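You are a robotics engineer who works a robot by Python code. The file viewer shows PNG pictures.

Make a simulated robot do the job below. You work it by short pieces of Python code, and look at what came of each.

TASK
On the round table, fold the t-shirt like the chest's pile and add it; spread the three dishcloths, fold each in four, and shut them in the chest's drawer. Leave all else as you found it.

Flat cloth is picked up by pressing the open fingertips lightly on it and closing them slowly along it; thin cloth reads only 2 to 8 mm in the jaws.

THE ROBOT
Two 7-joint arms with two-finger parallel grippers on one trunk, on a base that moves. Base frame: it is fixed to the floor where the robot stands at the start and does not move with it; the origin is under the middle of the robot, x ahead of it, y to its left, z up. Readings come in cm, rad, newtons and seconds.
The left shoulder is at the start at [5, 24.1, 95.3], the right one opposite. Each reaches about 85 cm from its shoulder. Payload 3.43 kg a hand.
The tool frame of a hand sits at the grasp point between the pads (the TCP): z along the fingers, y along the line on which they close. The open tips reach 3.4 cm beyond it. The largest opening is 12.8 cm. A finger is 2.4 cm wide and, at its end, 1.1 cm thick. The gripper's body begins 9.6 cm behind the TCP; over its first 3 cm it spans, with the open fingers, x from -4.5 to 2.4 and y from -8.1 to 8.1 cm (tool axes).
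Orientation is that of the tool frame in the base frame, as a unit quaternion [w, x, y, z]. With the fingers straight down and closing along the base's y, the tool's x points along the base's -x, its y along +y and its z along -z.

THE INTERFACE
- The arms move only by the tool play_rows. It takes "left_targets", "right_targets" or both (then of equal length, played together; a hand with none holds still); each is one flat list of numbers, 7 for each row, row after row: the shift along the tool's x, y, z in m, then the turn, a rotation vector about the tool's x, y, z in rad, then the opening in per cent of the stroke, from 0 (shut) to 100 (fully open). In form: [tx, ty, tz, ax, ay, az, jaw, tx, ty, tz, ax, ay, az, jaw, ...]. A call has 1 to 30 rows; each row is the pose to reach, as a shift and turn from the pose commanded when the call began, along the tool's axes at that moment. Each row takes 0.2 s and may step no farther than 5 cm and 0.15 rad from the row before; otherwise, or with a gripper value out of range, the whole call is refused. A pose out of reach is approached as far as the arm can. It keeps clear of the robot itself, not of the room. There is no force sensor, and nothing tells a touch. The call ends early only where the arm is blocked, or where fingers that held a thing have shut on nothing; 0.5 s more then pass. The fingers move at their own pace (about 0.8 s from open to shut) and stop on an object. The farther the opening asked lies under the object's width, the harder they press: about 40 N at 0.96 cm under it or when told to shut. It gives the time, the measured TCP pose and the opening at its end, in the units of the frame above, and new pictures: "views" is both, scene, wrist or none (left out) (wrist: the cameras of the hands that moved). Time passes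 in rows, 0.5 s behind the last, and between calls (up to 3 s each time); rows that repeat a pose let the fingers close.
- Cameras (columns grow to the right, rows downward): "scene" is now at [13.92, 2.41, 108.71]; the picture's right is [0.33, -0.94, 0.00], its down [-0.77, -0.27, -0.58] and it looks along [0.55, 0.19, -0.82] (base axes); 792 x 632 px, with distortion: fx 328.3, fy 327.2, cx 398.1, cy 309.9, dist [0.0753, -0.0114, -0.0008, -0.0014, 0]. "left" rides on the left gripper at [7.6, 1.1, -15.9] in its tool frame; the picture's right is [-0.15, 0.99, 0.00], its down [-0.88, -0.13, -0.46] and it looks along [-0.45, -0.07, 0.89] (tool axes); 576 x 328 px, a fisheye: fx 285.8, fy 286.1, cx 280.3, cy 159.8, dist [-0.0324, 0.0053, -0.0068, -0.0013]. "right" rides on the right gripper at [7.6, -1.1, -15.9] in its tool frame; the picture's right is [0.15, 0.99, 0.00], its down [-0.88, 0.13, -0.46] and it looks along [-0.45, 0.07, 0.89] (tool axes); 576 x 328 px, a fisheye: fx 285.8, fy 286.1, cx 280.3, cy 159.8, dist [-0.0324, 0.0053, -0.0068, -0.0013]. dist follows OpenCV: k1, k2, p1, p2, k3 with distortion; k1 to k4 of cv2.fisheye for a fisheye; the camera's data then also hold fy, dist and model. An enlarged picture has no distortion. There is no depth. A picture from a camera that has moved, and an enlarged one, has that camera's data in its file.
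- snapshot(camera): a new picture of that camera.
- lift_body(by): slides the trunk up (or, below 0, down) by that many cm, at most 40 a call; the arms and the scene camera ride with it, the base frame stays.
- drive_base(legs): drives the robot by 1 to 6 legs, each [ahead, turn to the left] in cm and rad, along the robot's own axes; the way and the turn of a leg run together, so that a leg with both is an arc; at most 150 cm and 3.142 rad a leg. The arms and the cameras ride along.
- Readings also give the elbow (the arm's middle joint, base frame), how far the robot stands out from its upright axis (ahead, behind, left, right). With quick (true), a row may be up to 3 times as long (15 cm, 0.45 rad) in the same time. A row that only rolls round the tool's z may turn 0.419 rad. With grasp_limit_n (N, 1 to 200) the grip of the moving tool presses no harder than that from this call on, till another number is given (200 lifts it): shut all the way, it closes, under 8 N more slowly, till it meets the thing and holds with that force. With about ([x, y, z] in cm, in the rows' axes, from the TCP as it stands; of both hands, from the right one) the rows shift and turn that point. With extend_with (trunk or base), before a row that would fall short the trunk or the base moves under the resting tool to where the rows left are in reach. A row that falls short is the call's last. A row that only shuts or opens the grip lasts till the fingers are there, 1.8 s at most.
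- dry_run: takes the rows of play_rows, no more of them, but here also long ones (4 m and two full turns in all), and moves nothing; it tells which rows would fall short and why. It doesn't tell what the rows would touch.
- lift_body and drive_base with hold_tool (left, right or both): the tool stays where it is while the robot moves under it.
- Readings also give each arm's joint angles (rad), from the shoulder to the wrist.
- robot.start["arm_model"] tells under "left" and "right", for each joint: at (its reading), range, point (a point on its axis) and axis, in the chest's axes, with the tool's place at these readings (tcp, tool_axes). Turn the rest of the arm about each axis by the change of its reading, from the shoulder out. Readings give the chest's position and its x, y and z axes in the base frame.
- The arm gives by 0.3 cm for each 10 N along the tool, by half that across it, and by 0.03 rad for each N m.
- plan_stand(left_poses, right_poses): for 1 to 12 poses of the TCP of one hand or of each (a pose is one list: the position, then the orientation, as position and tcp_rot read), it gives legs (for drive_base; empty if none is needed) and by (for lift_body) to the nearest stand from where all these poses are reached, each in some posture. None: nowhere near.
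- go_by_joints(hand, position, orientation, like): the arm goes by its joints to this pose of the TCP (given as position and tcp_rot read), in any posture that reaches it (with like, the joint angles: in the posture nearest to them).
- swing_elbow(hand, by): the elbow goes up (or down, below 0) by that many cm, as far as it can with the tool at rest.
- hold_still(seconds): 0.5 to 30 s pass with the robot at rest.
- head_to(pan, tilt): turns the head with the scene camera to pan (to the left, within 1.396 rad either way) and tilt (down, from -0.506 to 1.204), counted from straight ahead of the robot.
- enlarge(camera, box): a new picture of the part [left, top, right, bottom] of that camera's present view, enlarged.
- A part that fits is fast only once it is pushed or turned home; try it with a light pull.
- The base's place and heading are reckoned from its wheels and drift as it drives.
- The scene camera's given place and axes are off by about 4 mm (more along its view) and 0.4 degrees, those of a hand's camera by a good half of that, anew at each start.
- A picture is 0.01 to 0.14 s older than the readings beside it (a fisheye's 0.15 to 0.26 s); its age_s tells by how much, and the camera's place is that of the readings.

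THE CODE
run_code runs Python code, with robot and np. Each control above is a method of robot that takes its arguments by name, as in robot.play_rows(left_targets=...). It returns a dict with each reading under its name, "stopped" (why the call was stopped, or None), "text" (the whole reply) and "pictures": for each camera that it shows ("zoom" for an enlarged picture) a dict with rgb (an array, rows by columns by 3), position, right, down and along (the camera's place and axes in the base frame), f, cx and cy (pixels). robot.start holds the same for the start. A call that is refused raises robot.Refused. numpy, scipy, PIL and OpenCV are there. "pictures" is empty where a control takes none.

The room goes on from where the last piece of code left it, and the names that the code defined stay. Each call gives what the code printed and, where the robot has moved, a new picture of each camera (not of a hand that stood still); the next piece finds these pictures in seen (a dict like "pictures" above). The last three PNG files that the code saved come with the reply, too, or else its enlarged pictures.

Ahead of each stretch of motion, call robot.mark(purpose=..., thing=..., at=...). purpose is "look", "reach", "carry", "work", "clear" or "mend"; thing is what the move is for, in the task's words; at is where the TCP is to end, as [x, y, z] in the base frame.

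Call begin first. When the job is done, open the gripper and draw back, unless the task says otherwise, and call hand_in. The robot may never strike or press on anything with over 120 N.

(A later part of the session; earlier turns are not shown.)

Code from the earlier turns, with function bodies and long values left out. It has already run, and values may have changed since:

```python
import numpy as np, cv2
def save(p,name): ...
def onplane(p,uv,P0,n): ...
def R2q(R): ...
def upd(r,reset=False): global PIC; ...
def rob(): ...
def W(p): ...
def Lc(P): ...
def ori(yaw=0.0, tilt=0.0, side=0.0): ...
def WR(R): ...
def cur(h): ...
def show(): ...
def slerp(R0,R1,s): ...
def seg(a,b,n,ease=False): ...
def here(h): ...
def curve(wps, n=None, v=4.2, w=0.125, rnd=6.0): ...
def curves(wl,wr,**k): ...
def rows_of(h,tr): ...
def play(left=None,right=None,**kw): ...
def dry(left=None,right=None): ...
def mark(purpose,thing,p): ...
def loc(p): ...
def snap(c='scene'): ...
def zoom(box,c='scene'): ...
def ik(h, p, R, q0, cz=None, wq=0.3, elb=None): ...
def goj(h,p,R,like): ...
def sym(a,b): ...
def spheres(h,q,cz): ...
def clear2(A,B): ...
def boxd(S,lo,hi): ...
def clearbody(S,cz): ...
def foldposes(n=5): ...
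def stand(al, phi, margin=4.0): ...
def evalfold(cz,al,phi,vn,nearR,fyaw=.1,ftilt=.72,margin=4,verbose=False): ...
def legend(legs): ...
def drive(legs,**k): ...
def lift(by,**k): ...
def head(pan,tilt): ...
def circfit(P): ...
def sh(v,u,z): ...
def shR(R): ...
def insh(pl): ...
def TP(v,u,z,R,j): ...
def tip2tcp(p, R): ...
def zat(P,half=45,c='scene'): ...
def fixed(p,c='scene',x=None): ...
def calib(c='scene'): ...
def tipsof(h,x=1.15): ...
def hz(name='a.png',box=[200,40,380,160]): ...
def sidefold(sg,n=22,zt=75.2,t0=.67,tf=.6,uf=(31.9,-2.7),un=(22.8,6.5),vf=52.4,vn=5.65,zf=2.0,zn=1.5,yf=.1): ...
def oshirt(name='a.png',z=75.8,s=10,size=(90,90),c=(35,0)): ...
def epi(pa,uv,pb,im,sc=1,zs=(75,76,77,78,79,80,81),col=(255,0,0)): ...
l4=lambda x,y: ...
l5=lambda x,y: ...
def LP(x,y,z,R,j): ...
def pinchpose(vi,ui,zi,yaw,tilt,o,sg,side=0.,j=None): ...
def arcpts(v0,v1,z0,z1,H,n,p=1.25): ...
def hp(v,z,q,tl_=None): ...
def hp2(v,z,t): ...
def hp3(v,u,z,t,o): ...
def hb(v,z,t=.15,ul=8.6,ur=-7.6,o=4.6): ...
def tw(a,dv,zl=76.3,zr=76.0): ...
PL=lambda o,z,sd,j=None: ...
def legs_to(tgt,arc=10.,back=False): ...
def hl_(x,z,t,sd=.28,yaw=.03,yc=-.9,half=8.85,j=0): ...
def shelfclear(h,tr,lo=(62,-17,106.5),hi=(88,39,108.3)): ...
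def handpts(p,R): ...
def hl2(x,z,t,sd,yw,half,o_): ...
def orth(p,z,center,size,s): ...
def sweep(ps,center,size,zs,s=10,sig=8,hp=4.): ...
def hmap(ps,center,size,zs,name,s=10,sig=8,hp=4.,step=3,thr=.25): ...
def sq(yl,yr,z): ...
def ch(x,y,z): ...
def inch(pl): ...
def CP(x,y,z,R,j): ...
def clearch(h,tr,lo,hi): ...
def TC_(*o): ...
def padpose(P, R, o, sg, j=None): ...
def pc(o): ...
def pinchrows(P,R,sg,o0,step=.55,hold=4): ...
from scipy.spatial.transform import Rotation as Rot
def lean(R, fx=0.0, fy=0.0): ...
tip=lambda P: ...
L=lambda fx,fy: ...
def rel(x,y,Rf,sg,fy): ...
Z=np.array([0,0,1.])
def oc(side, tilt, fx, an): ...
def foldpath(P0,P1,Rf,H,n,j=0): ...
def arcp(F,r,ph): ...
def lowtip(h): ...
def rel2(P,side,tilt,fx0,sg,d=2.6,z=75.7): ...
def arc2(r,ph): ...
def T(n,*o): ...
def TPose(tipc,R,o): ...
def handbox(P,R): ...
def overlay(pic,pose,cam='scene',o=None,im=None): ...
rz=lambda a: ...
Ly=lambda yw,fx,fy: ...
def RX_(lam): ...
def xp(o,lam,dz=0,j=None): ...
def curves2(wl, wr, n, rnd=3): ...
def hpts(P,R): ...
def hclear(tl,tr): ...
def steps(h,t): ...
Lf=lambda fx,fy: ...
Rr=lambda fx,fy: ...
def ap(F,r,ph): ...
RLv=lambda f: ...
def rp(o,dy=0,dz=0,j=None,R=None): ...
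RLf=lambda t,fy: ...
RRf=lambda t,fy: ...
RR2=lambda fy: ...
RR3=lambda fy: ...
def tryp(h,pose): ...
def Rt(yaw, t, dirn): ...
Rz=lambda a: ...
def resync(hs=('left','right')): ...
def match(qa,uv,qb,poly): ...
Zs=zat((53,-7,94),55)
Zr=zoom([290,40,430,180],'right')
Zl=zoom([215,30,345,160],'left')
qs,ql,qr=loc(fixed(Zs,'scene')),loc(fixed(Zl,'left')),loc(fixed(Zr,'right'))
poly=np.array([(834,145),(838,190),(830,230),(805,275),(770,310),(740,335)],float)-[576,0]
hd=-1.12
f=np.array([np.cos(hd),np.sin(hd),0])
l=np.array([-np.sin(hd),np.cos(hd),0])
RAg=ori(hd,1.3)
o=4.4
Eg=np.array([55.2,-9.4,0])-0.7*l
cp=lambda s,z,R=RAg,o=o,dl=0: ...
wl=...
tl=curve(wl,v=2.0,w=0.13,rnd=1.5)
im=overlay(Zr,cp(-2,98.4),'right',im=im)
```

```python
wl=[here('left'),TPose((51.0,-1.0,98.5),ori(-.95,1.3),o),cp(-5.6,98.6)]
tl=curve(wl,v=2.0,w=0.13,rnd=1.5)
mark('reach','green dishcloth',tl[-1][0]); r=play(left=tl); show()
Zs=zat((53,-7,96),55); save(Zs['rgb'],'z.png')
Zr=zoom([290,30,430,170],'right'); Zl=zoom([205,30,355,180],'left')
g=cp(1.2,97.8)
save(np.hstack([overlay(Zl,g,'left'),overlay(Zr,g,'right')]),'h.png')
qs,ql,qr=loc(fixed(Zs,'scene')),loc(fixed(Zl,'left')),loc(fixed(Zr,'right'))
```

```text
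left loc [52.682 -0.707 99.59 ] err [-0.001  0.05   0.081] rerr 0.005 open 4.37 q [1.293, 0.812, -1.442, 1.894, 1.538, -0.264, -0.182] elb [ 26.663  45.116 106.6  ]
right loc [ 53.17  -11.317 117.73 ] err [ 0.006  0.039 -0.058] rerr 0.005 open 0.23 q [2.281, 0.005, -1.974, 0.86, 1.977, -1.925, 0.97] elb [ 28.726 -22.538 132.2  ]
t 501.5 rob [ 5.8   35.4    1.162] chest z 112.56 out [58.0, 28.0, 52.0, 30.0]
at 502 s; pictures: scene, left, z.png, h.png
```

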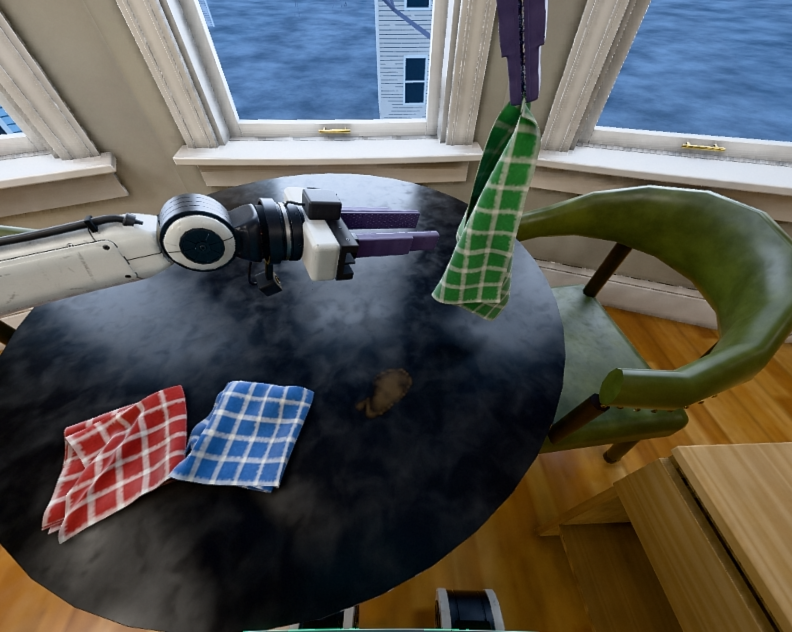

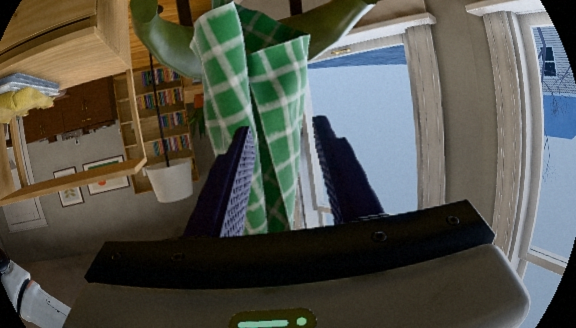

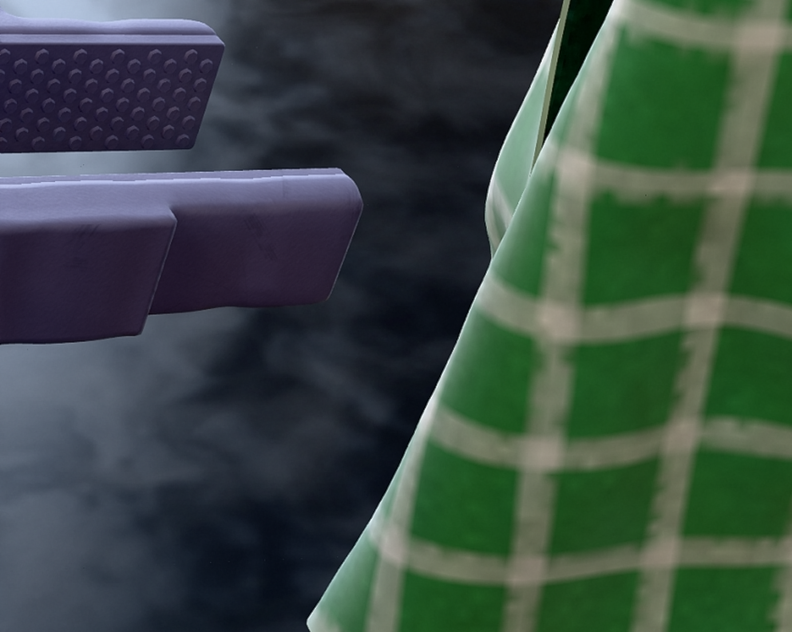

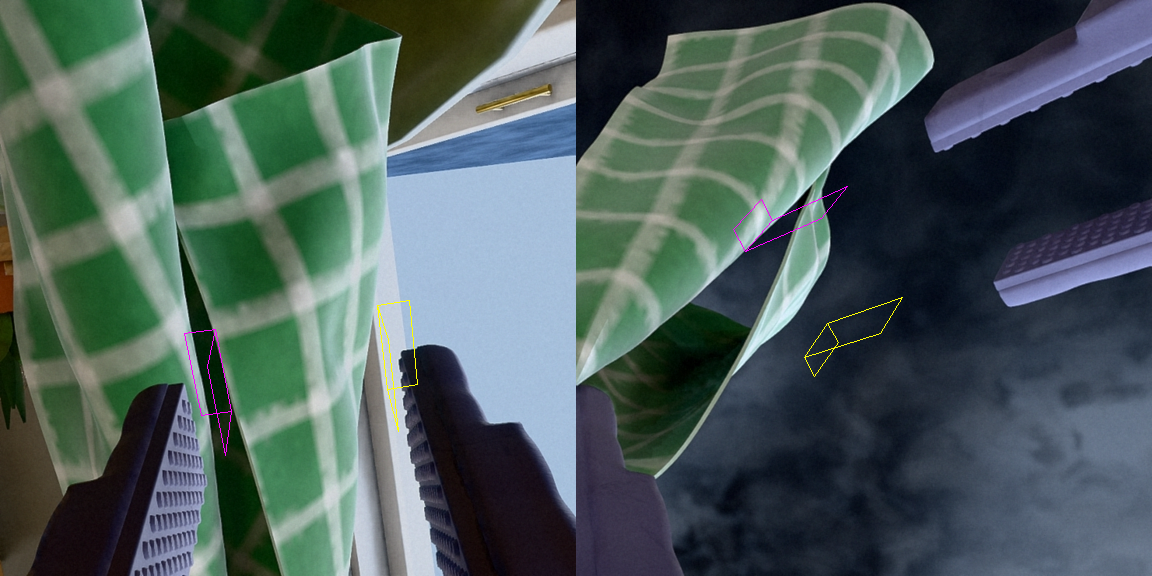

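```python
T('A',(ql,(163,122)),(qr,(828-576,168)))
poly=np.array([(828,168),(810,190),(785,260),(755,335),(735,372),(700,425),(655,475)],float)-[576,0]
for uv in [(178,225),(215,330),(245,435),(272,540)]:
    b=match(ql,uv,qr,poly); print('flap edge',b[0].round(1),round(b[1],2))
wl=[here('left'),cp(-2.5,99.6,dl=-.2),cp(0.5,99.4,dl=-.35),cp(1.8,98.0,dl=-.35),cp(2.6,95.5,dl=-.2),cp(3.0,93.3,dl=0)]
tl=curve(wl,v=1.9,w=0.13,rnd=1.2)
print(len(tl),steps('left',tl)); d=dry(left=tl)
mark('reach','green dishcloth',tl[-1][0]); r=play(left=tl); show()
Zs=zat((55,-10,94),55); save(Zs['rgb'],'z.png')
Zr=zoom([290,30,430,170],'right'); Zl=zoom([205,50,365,210],'left')
save(np.hstack([Zl['rgb'],Zr['rgb']]),'h.png')
qs,ql,qr=loc(fixed(Zs,'scene')),loc(fixed(Zl,'left')),loc(fixed(Zr,'right'))
```

```text
A [54.36 -9.2  91.59] [0.34, 0.34]
flap edge [53.9 -8.9 94. ] 0.08
flap edge [54.6 -9.4 96.7] 0.0
flap edge [55.  -9.5 99.5] 0.01
flap edge [ 55.3  -9.6 102.5] 0.01
8 (np.float64(1.75), 0.0)
every row is in reach
left loc [56.392 -8.516 94.26 ] err [-0.038 -0.018  0.051] rerr 0.004 open 4.37 q [1.251, 0.52, -1.517, 1.613, 1.388, -0.176, -0.105] elb [ 31.222  37.61  103.9  ]
right loc [ 53.205 -11.324 117.72 ] err [ 0.041  0.032 -0.068] rerr 0.005 open 0.23 q [2.281, 0.005, -1.974, 0.86, 1.977, -1.923, 0.972] elb [ 28.726 -22.538 132.2  ]
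t 503.8 rob [ 5.8   35.4    1.162] chest z 112.57 out [61.0, 28.0, 44.0, 30.0]
at 504 s; pictures: scene, left, z.png, h.png
```

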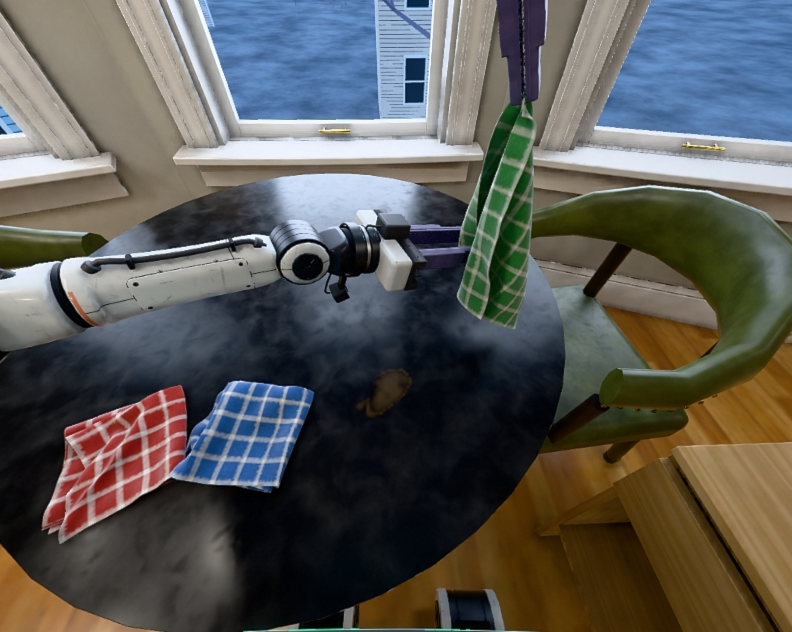

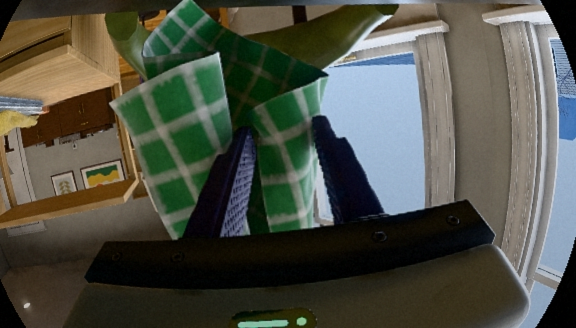

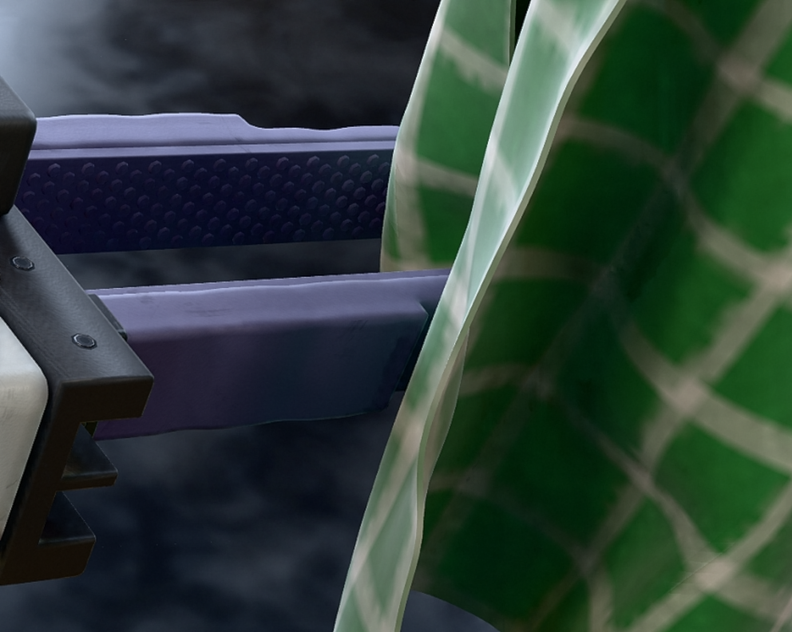

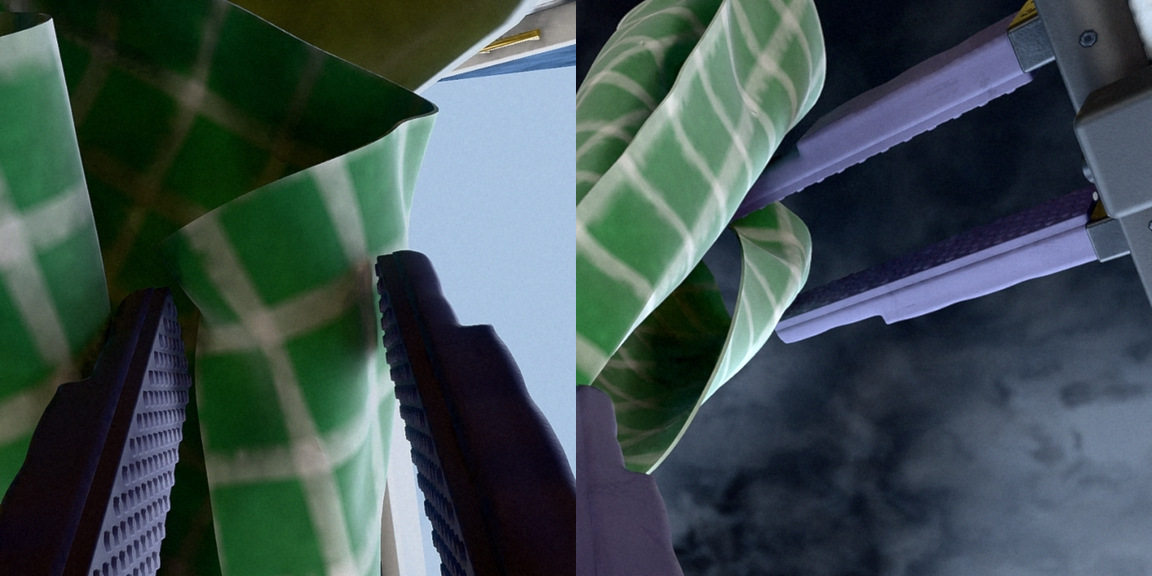

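```python
Zr=zoom([300,60,370,130],'right'); Zl=zoom([235,85,335,185],'left')
save(np.hstack([Zl['rgb'],Zr['rgb']]),'h.png')
ql,qr=loc(fixed(Zl,'left')),loc(fixed(Zr,'right'))
P,R,j=here('left'); print('right pad tip',P+R[:,2]*3.4-R[:,1]*2.2,'left pad tip',P+R[:,2]*3.4+R[:,1]*2.2)
Zs=zat((56,-11,94),40); save(Zs['rgb'],'z.png'); qs=loc(fixed(Zs,'scene'))
```

```text
right pad tip [ 55.877 -12.405  93.3  ] left pad tip [ 59.837 -10.488  93.3  ]
at 507 s; pictures: h.png, z.png
```

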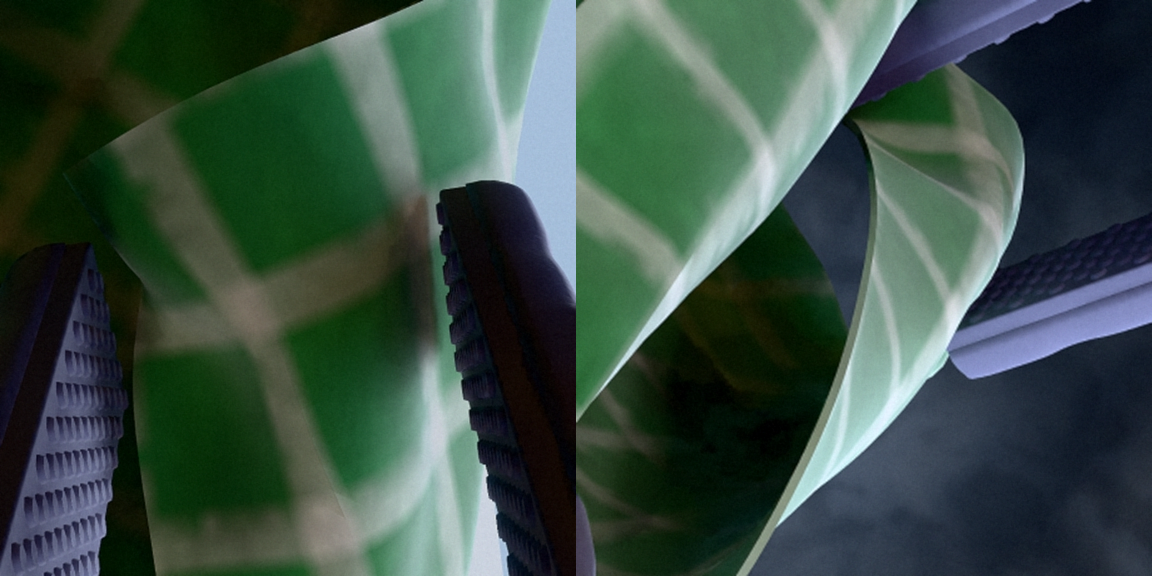

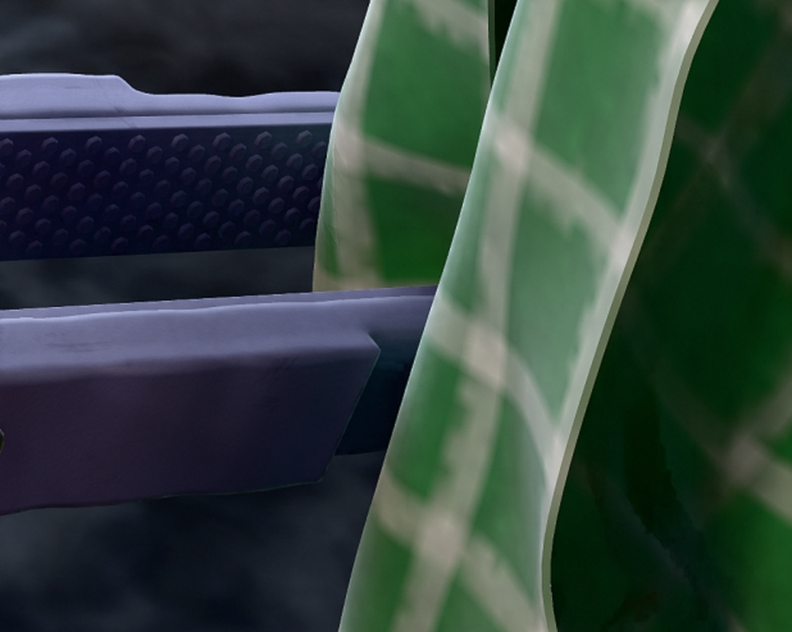

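```python
def rp(P,hd,o,pitch=1.3):  # right pad tip centre at P
    R=ori(hd,pitch); return TPose(np.array(P,float)+R[:,1]*o/2,R,o)
tl=[rp((55.6,-12.5,94.0),-1.12,5.8),rp((55.5,-12.6,96),-1.08,7),rp((55.9,-12.7,98.5),-1.0,7.5),rp((57.0,-12.8,99.3),-.9,7.5),rp((58.3,-12.4,99.3),-.8,7.5)]
print(steps('left',tl)); d=dry(left=tl)
mark('mend','green dishcloth',tl[-1][0]); r=play(left=tl); show()
Zs=zat((55,-10,96),55); save(Zs['rgb'],'z.png')
Zr=zoom([290,30,430,170],'right'); Zl=zoom([175,20,365,210],'left')
save(np.hstack([Zl['rgb'],Zr['rgb']]),'h.png')
qs,ql,qr=loc(fixed(Zs,'scene')),loc(fixed(Zl,'left')),loc(fixed(Zr,'right'))
```

```text
(np.float64(2.52), 0.1)
every row is in reach
left loc [ 58.722  -7.43  100.33 ] err [0.015 0.007 0.121] rerr 0.005 open 7.47 q [1.033, 0.417, -1.101, 1.78, 0.518, -0.677, 0.593] elb [30.091 34.94  98.5  ]
right loc [ 53.196 -11.328 117.72 ] err [ 0.032  0.028 -0.068] rerr 0.005 open 0.23 q [2.281, 0.005, -1.974, 0.86, 1.977, -1.925, 0.97] elb [ 28.726 -22.538 132.2  ]
t 508.5 rob [ 5.8   35.4    1.162] chest z 112.57 out [65.0, 28.0, 42.0, 30.0]
at 509 s; pictures: scene, left, z.png, h.png
```

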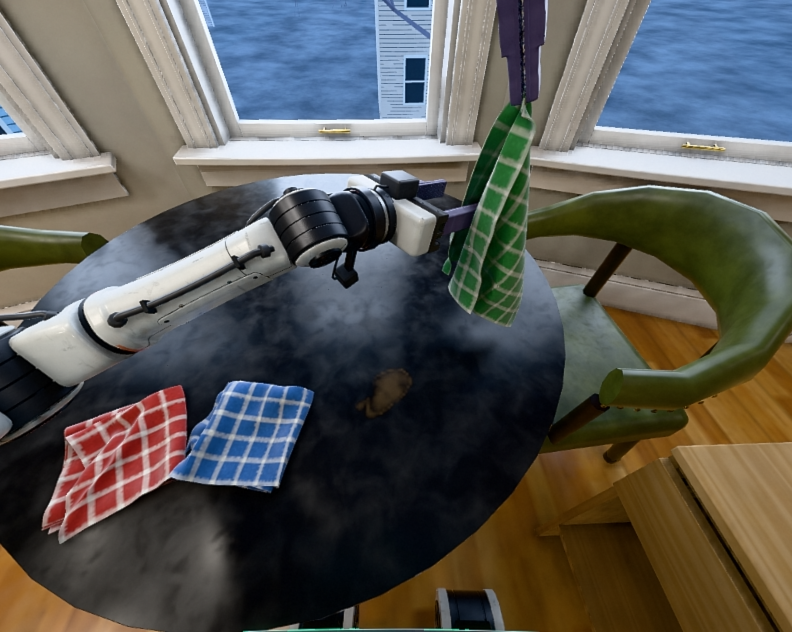

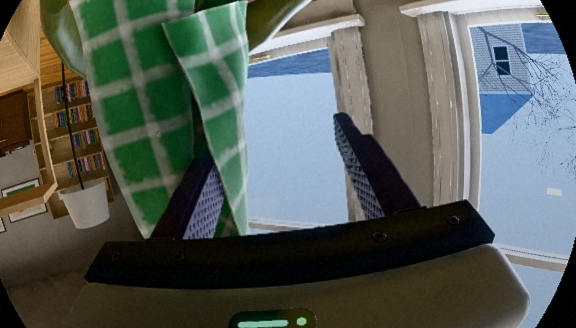

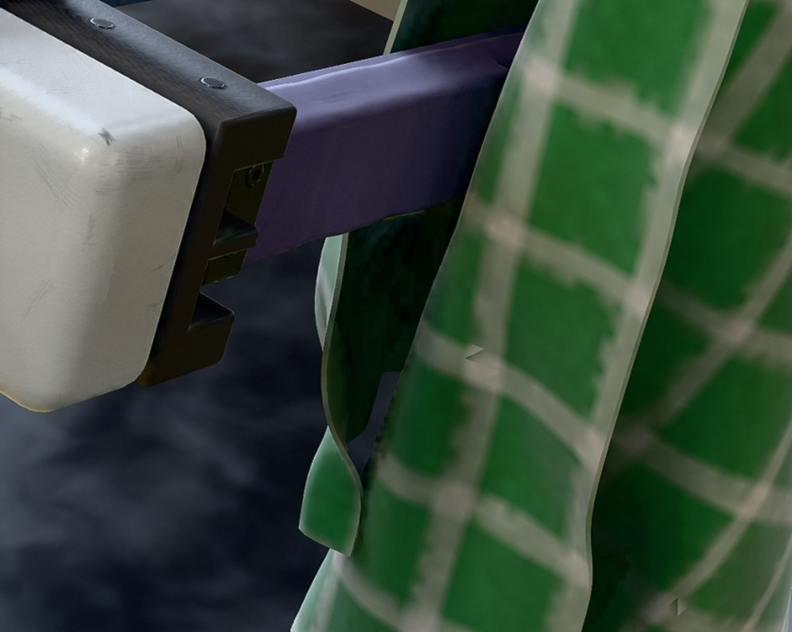

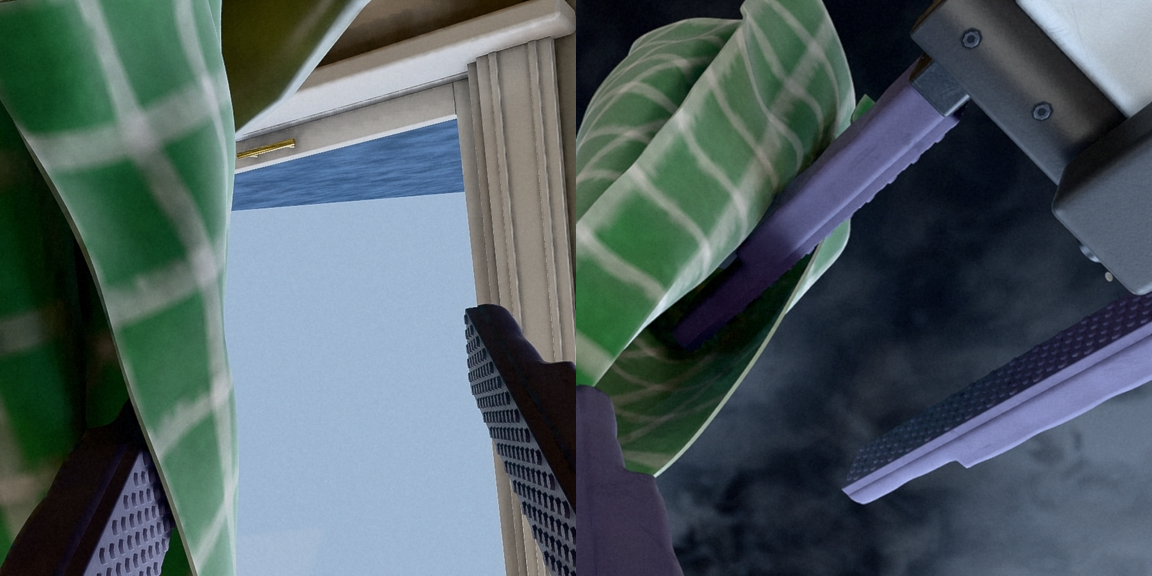

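```python
Zs=zat((55,-8,94),45); save(Zs['rgb'],'z.png')
Zl=zoom([140,0,280,140],'left'); save(Zl['rgb'],'a.png')
qs,ql=loc(fixed(Zs,'scene')),loc(fixed(Zl,'left'))
```

```text
at 512 s; pictures: z.png, a.png
```

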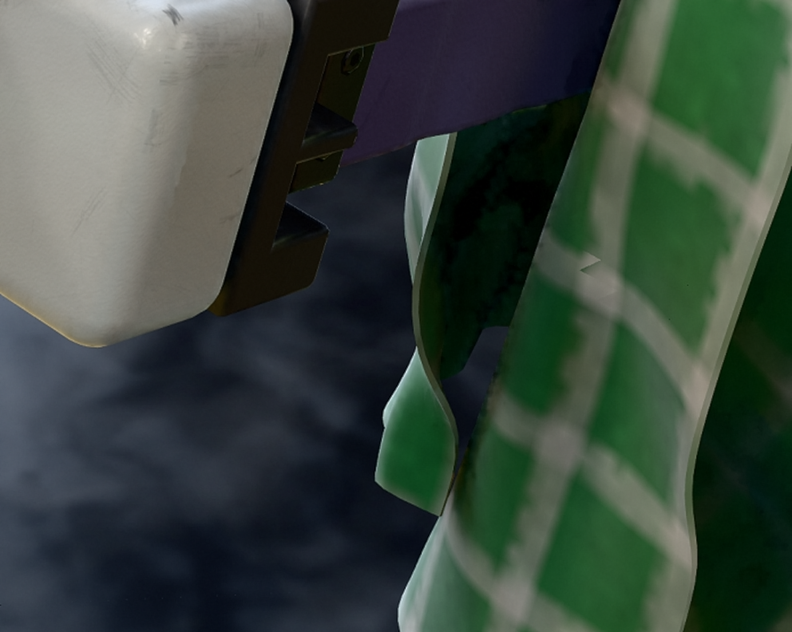

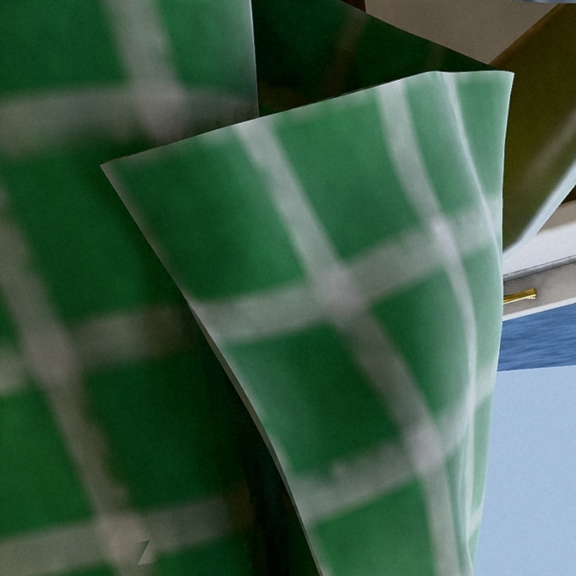

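```python
A=T('A',(qs,(440,516)),(ql,(101,165)))
poly=np.array([(440,516),(457,460),(452,420),(425,365),(415,310),(430,220),(455,135)],float)
for uv in [(200,320),(265,430),(308,522)]:
    b=match(ql,uv,qs,poly); print('edge',b[0].round(1),round(b[1],2))
poly=np.array([(440,516),(376,481),(384,420),(415,350)],float)
for uv in [(255,120),(390,83)]:
    b=match(ql,uv,qs,poly); print('bottom',b[0].round(1),round(b[1],2))
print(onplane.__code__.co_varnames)
```

```text
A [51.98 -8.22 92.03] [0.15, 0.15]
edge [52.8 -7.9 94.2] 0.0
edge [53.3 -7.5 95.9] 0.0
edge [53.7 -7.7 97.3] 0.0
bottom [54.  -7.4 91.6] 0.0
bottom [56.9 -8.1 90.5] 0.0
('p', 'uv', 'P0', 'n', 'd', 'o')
at 512 s; pictures: none, as the robot has not moved
```

```python
tl=[rp((58.0,-12.3,97.8),-.8,7),rp((57.4,-11.7,95.8),-.77,6.4),rp((56.7,-10.6,94.2),-.68,5.8),rp((56.0,-9.4,93.4),-.58,5.2),rp((55.6,-8.6,93.2),-.5,4.6)]
print(steps('left',tl)); d=dry(left=tl)
if 'every row' in d['text']:
    mark('reach','green dishcloth',tl[-1][0]); r=play(left=tl); show()
    Zs=zat((54,-8,94),45); save(Zs['rgb'],'z.png')
    Zr=zoom([310,20,430,140],'right'); Zl=zoom([205,70,355,220],'left')
    save(np.hstack([Zl['rgb'],Zr['rgb']]),'h.png')
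    qs,ql,qr=loc(fixed(Zs,'scene')),loc(fixed(Zl,'left')),loc(fixed(Zr,'right'))
```

```text
(np.float64(2.25), 0.1)
every row is in reach
left loc [53.829 -4.94  94.22 ] err [0.001 0.071 0.111] rerr 0.004 open 4.6 q [0.667, 0.323, -1.033, 1.998, -0.105, -1.012, 0.845] elb [23.982 32.185 89.7  ]
right loc [ 53.186 -11.354 117.72 ] err [ 0.022  0.002 -0.068] rerr 0.005 open 0.23 q [2.281, 0.005, -1.974, 0.86, 1.977, -1.925, 0.97] elb [ 28.726 -22.538 132.2  ]
t 515.1 rob [ 5.8   35.4    1.162] chest z 112.57 out [59.0, 28.0, 39.0, 30.0]
at 515 s; pictures: scene, left, z.png, h.png
```

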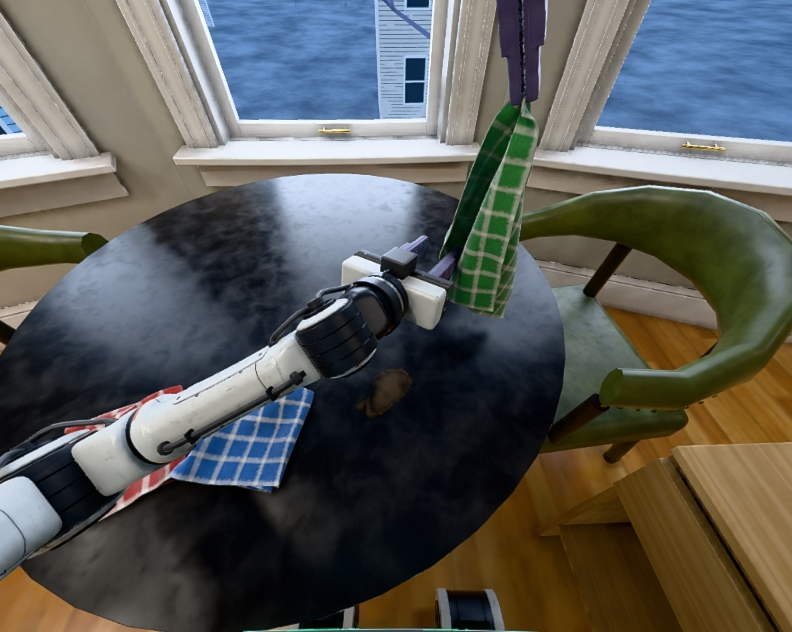

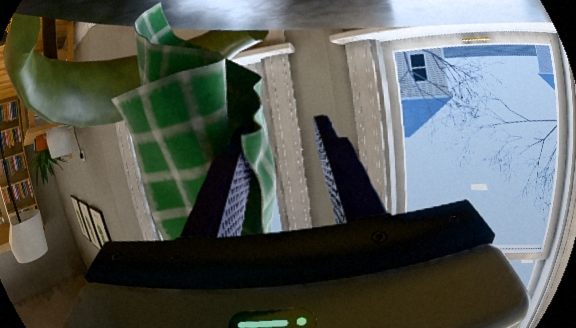

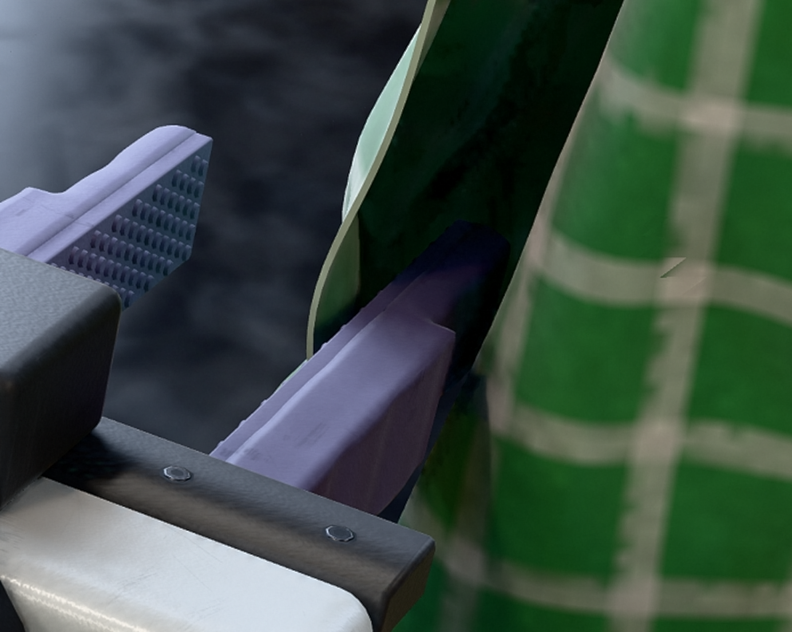

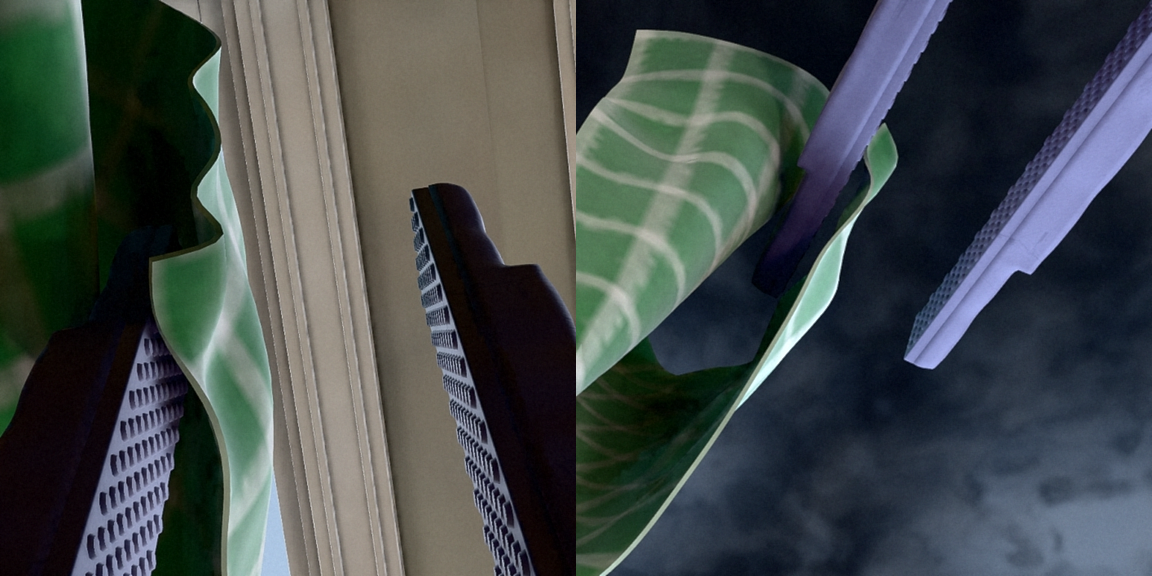

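```python
A=T('A',(ql,(150,258)),(qr,(884-576,124)))
P,R,j=here('left'); tp=P+R[:,2]*3.4
print('corner in tool (from tip)',(A-tp)@R)
poly=np.array([(884,124),(866,152),(868,185),(840,225),(790,315),(735,410)],float)-[576,0]
for uv in [(157,325),(190,375),(225,450)]:
    b=match(ql,uv,qr,poly); print('edge',((b[0]-tp)@R).round(1),round(b[1],2))
```

```text
A [51.21 -5.87 92.27] [0.1, 0.1]
corner in tool (from tip) [ 2.275 -2.005 -4.728]
edge [ 0.9 -2.1 -4.3] 0.01
edge [-0.1 -1.8 -4.1] 0.0
edge [-3.7 -2.1 -0.8] 0.0
at 515 s; pictures: none, as the robot has not moved
```

```python
P,R,j=here('left'); base=P+R[:,2]*3.4-R[:,1]*2.3
rows=[]
for k,(o,back,lat) in enumerate([(3.6,.8,.1),(2.6,1.4,.25),(1.6,1.5,.35)]):
    rows.append(TPose(base-R[:,2]*back+R[:,0]*.25+R[:,1]*(lat+o/2),R,o))
for o in (.7,.2,.2,.2):
    p_=TPose(base-R[:,2]*1.5+R[:,0]*.25+R[:,1]*(.4+o/2),R,o); rows.append((p_[0],R,0))
mark('reach','green dishcloth',rows[-1][0]); r=play(left=rows); show()
Zs=zat((53,-7,94),45); save(Zs['rgb'],'z.png')
Zr=zoom([310,20,430,140],'right'); Zl=zoom([205,70,355,220],'left')
save(np.hstack([Zl['rgb'],Zr['rgb']]),'h.png')
```

```text
left loc [51.585 -5.847 94.3  ] err [-0.053  0.019  0.03 ] rerr 0.003 open 0.21 q [0.644, 0.305, -1.066, 2.051, -0.157, -1.073, 0.864] elb [23.551 31.671 89.1  ]
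right loc [ 53.2   -11.337 117.72 ] err [ 0.036  0.019 -0.068] rerr 0.005 open 0.23 q [2.281, 0.005, -1.974, 0.862, 1.977, -1.923, 0.972] elb [ 28.726 -22.538 132.2  ]
t 516.9 rob [ 5.8   35.4    1.162] chest z 112.58 out [57.0, 28.0, 38.0, 30.0]
at 517 s; pictures: scene, left, z.png, h.png
```

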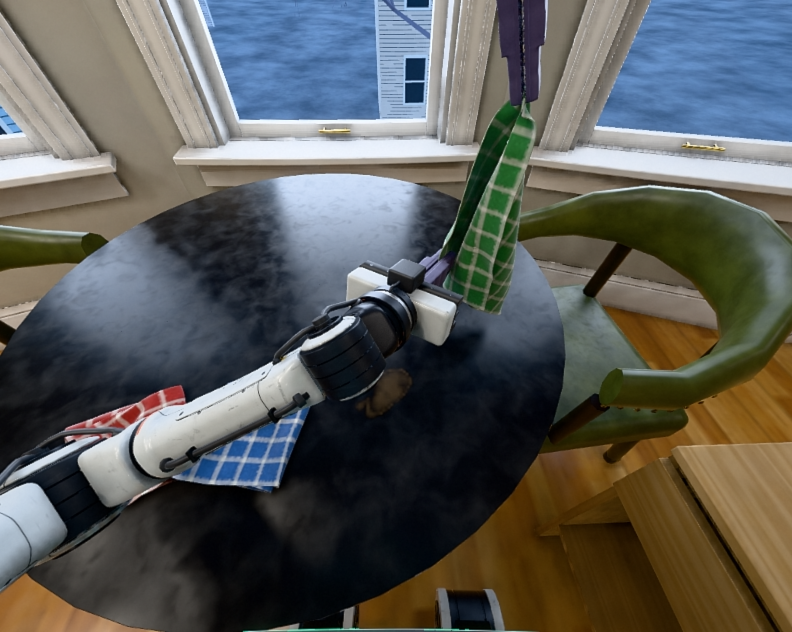

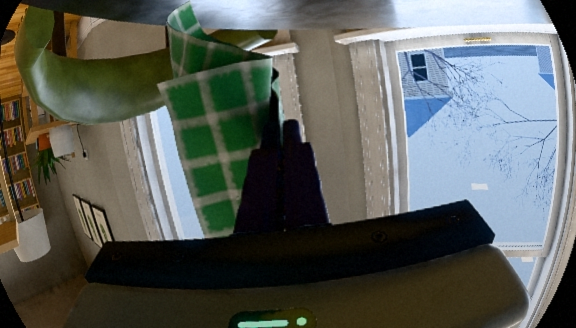

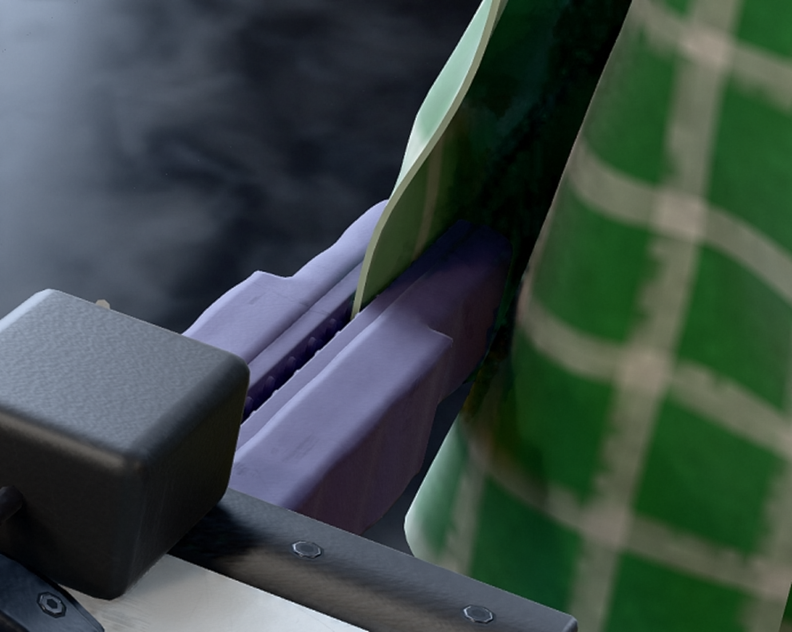

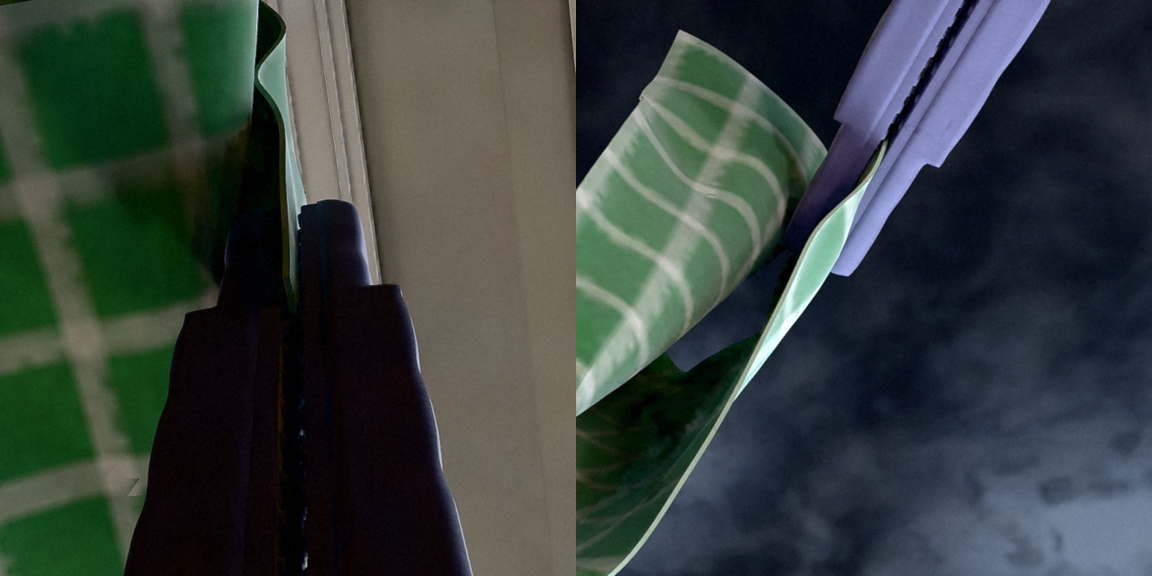

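```python
Rl1=oc(1,0.1,0.5,0); Rr1=oc(-1,0.1,0.5,0)
Rr0=here('right')[1]; Rl0=here('left')[1]
from scipy.spatial.transform import Slerp
sl=lambda A_,B_,k:Slerp([0,1],Rot.from_matrix([A_,B_]))(k).as_matrix()
wl=[here('left'),TPose((57,-1.5,96.5),sl(Rl0,Rl1,.33),0),TPose((63,4.0,101.5),sl(Rl0,Rl1,.68),0),TPose((69.5,7.4,105.6),Rl1,0)]
wr=[here('right'),TPose((57.5,-14.0,113),sl(Rr0,Rr1,.33),0),TPose((63.5,-16.0,109.5),sl(Rr0,Rr1,.68),0),TPose((69.5,-17.0,105.6),Rr1,0)]
tl,tr=curves2(wl,wr,17)
hc=hclear(tl,tr); print(steps('left',tl),steps('right',tr),min(hc)); d=dry(left=tl,right=tr)
print([round(float(np.linalg.norm(tip(a)-tip(b))),1) for a,b in zip(tl,tr)])
if min(hc)>=2.5 and 'every row' in d['text']:
    mark('work','green dishcloth',tl[-1][0]); r=play(left=tl,right=tr); show()
    Zs=zat((69,-5,93),110); save(Zs['rgb'],'z.png')
```

```text
(np.float64(2.2), 0.111) (np.float64(1.62), 0.145) 9.1
every row is in reach
[21.8, 21.5, 21.2, 20.8, 20.6, 20.4, 20.3, 20.2, 20.4, 20.8, 21.3, 21.9, 22.5, 23.2, 23.8, 24.2, 24.4]
left loc [ 67.867   7.637 108.57 ] err [-0.011 -0.103  0.001] rerr 0.006 open 0.21 q [1.691, 0.169, -1.147, 0.937, 1.14, -1.55, -0.899] elb [ 35.188  27.449 117.   ]
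right loc [ 67.835 -17.17  108.52 ] err [-0.043  0.169 -0.049] rerr 0.006 open 0.23 q [1.997, 0.424, -1.805, 1.061, 1.73, -1.243, -0.958] elb [ 31.297 -35.265 124.1  ]
t 523.1 rob [ 5.8   35.4    1.162] chest z 112.49 out [71.0, 28.0, 35.0, 42.0]
at 523 s; pictures: scene, right, left, z.png
```

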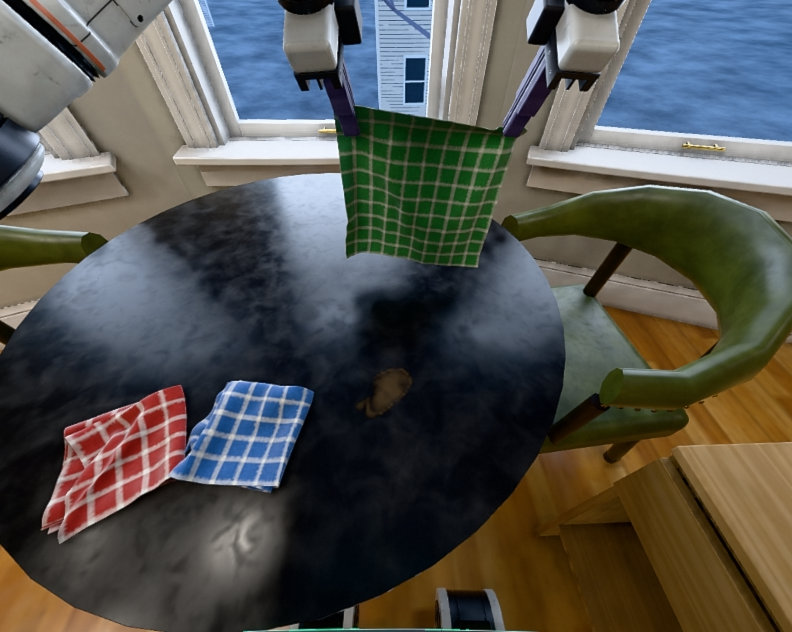

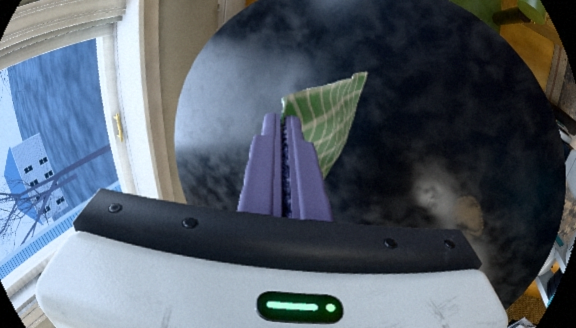

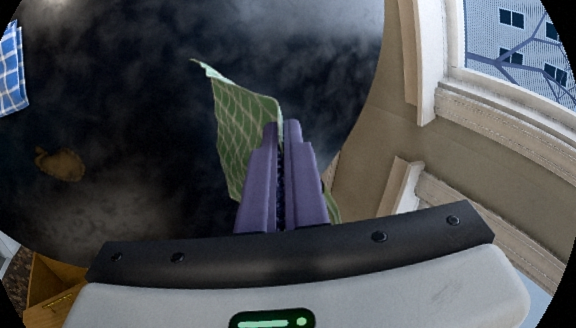

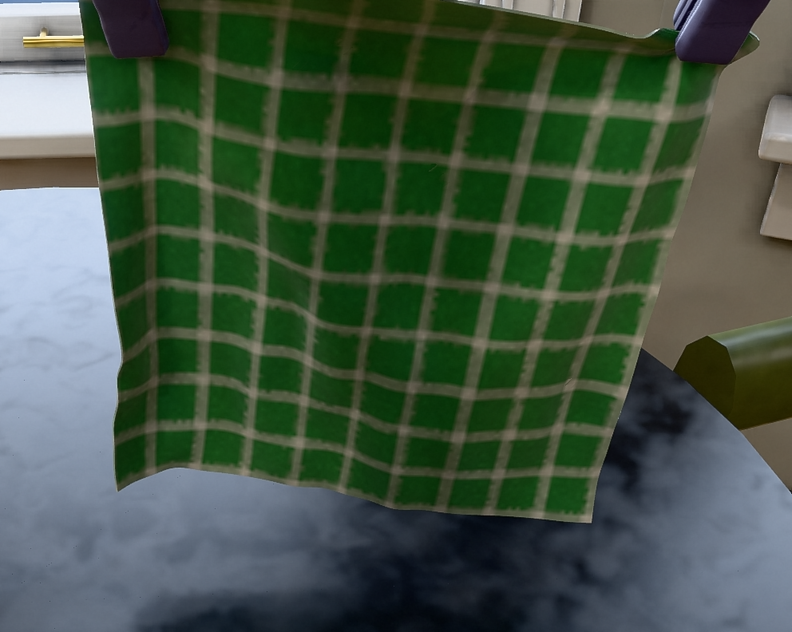

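```python
Zs=zat((69.5,-5,106),105); save(Zs['rgb'],'z.png')
Z2=zat(tip(here('right')),25); save(Z2['rgb'],'a.png')
Zl,Zr=hz('h.png',[235,80,335,180])
```

```text
at 524 s; pictures: z.png, a.png, h.png
```

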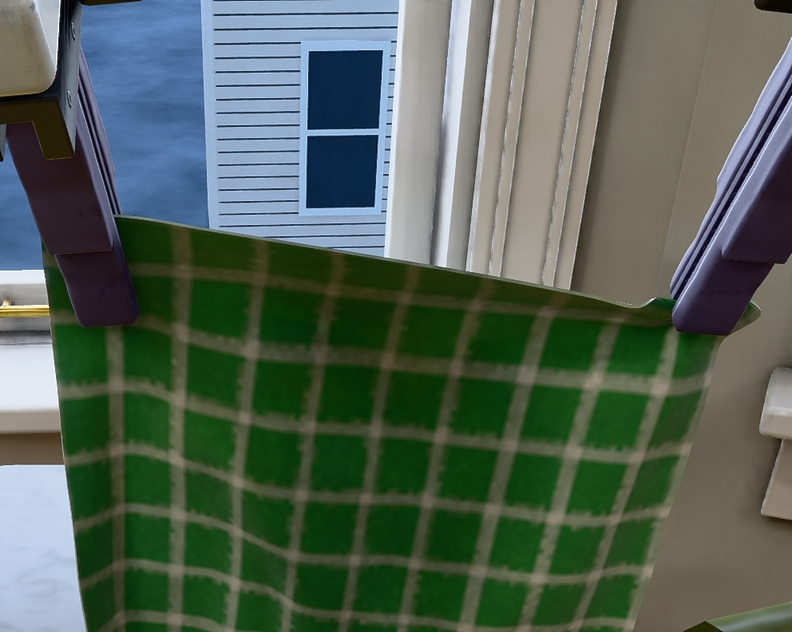

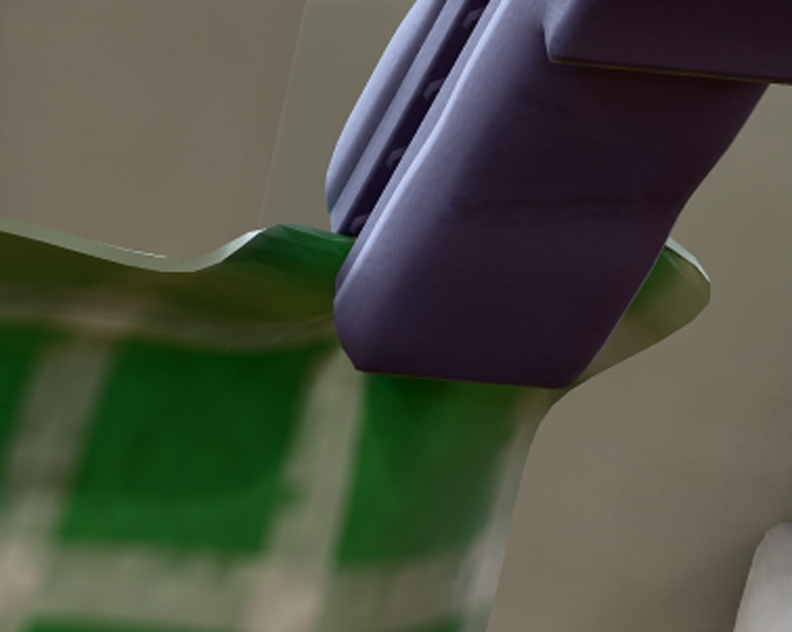

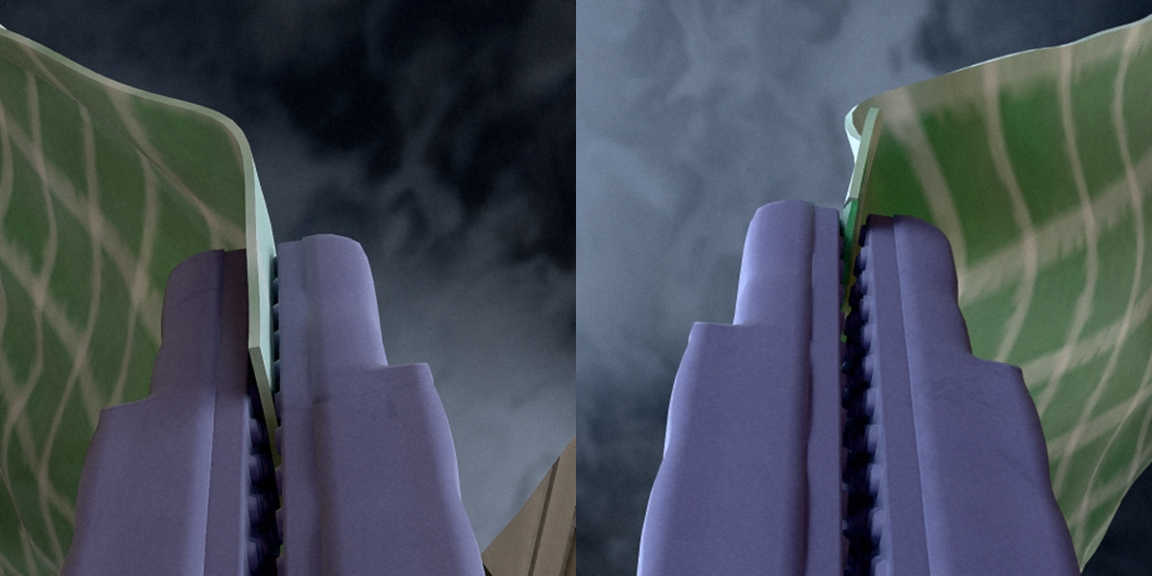

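```python
yl,yr=7.6,-17.4
def lay(side,y,dx,dz):
    pts=[(64.0,100.0+dz,.5),(52,89.0+dz*.6,.42),(39.0+dx,77.3,.3),(35.6+dx,75.95,.25)]
    return [TPose((x,y,z+.15),oc(side,.06,fx,0),0) for x,z,fx in pts]
wl=[here('left')]+lay(1,yl,0,0); wr=[here('right')]+lay(-1,yr,-1.0,1.0)
tl=curve(wl,n=17,v=1e4,w=1e4,rnd=3); tr=curve(wr,n=17,v=1e4,w=1e4,rnd=3)
print(steps('left',tl),steps('right',tr)); d=dry(left=tl,right=tr)
print([round(float(np.linalg.norm(tip(a)-tip(b))),1) for a,b in zip(tl,tr)])
if 'every row' in d['text']:
    mark('work','green dishcloth',tl[-1][0]); r=play(left=tl,right=tr); show()
    Zs=zat((47,-5,76),130); save(Zs['rgb'],'z.png')
    Zl,Zr=hz('h.png',[150,30,410,230])
```

```text
(np.float64(4.07), 0.024) (np.float64(4.14), 0.024)
every row is in reach
[24.4, 24.5, 24.5, 24.5, 24.6, 24.7, 24.7, 24.8, 24.8, 24.9, 24.9, 24.9, 25.0, 25.0, 25.0, 25.0, 25.0]
left loc [34.904  7.677 79.46 ] err [ 0.144 -0.127  0.072] rerr 0.010 open 0.21 q [1.065, 0.571, -1.466, 2.241, 0.866, -1.639, 0.012] elb [28.525 39.057 99.5  ]
right loc [ 33.72  -17.236  79.46 ] err [-0.04   0.368  0.072] rerr 0.015 open 0.23 q [1.756, 0.831, -2.215, 2.398, 0.984, -1.086, 0.14] elb [ 26.586 -46.024 115.3  ]
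t 528.0 rob [ 5.8   35.4    1.162] chest z 112.45 out [39.0, 28.0, 45.0, 53.0]
at 528 s; pictures: scene, right, left, z.png, h.png
```

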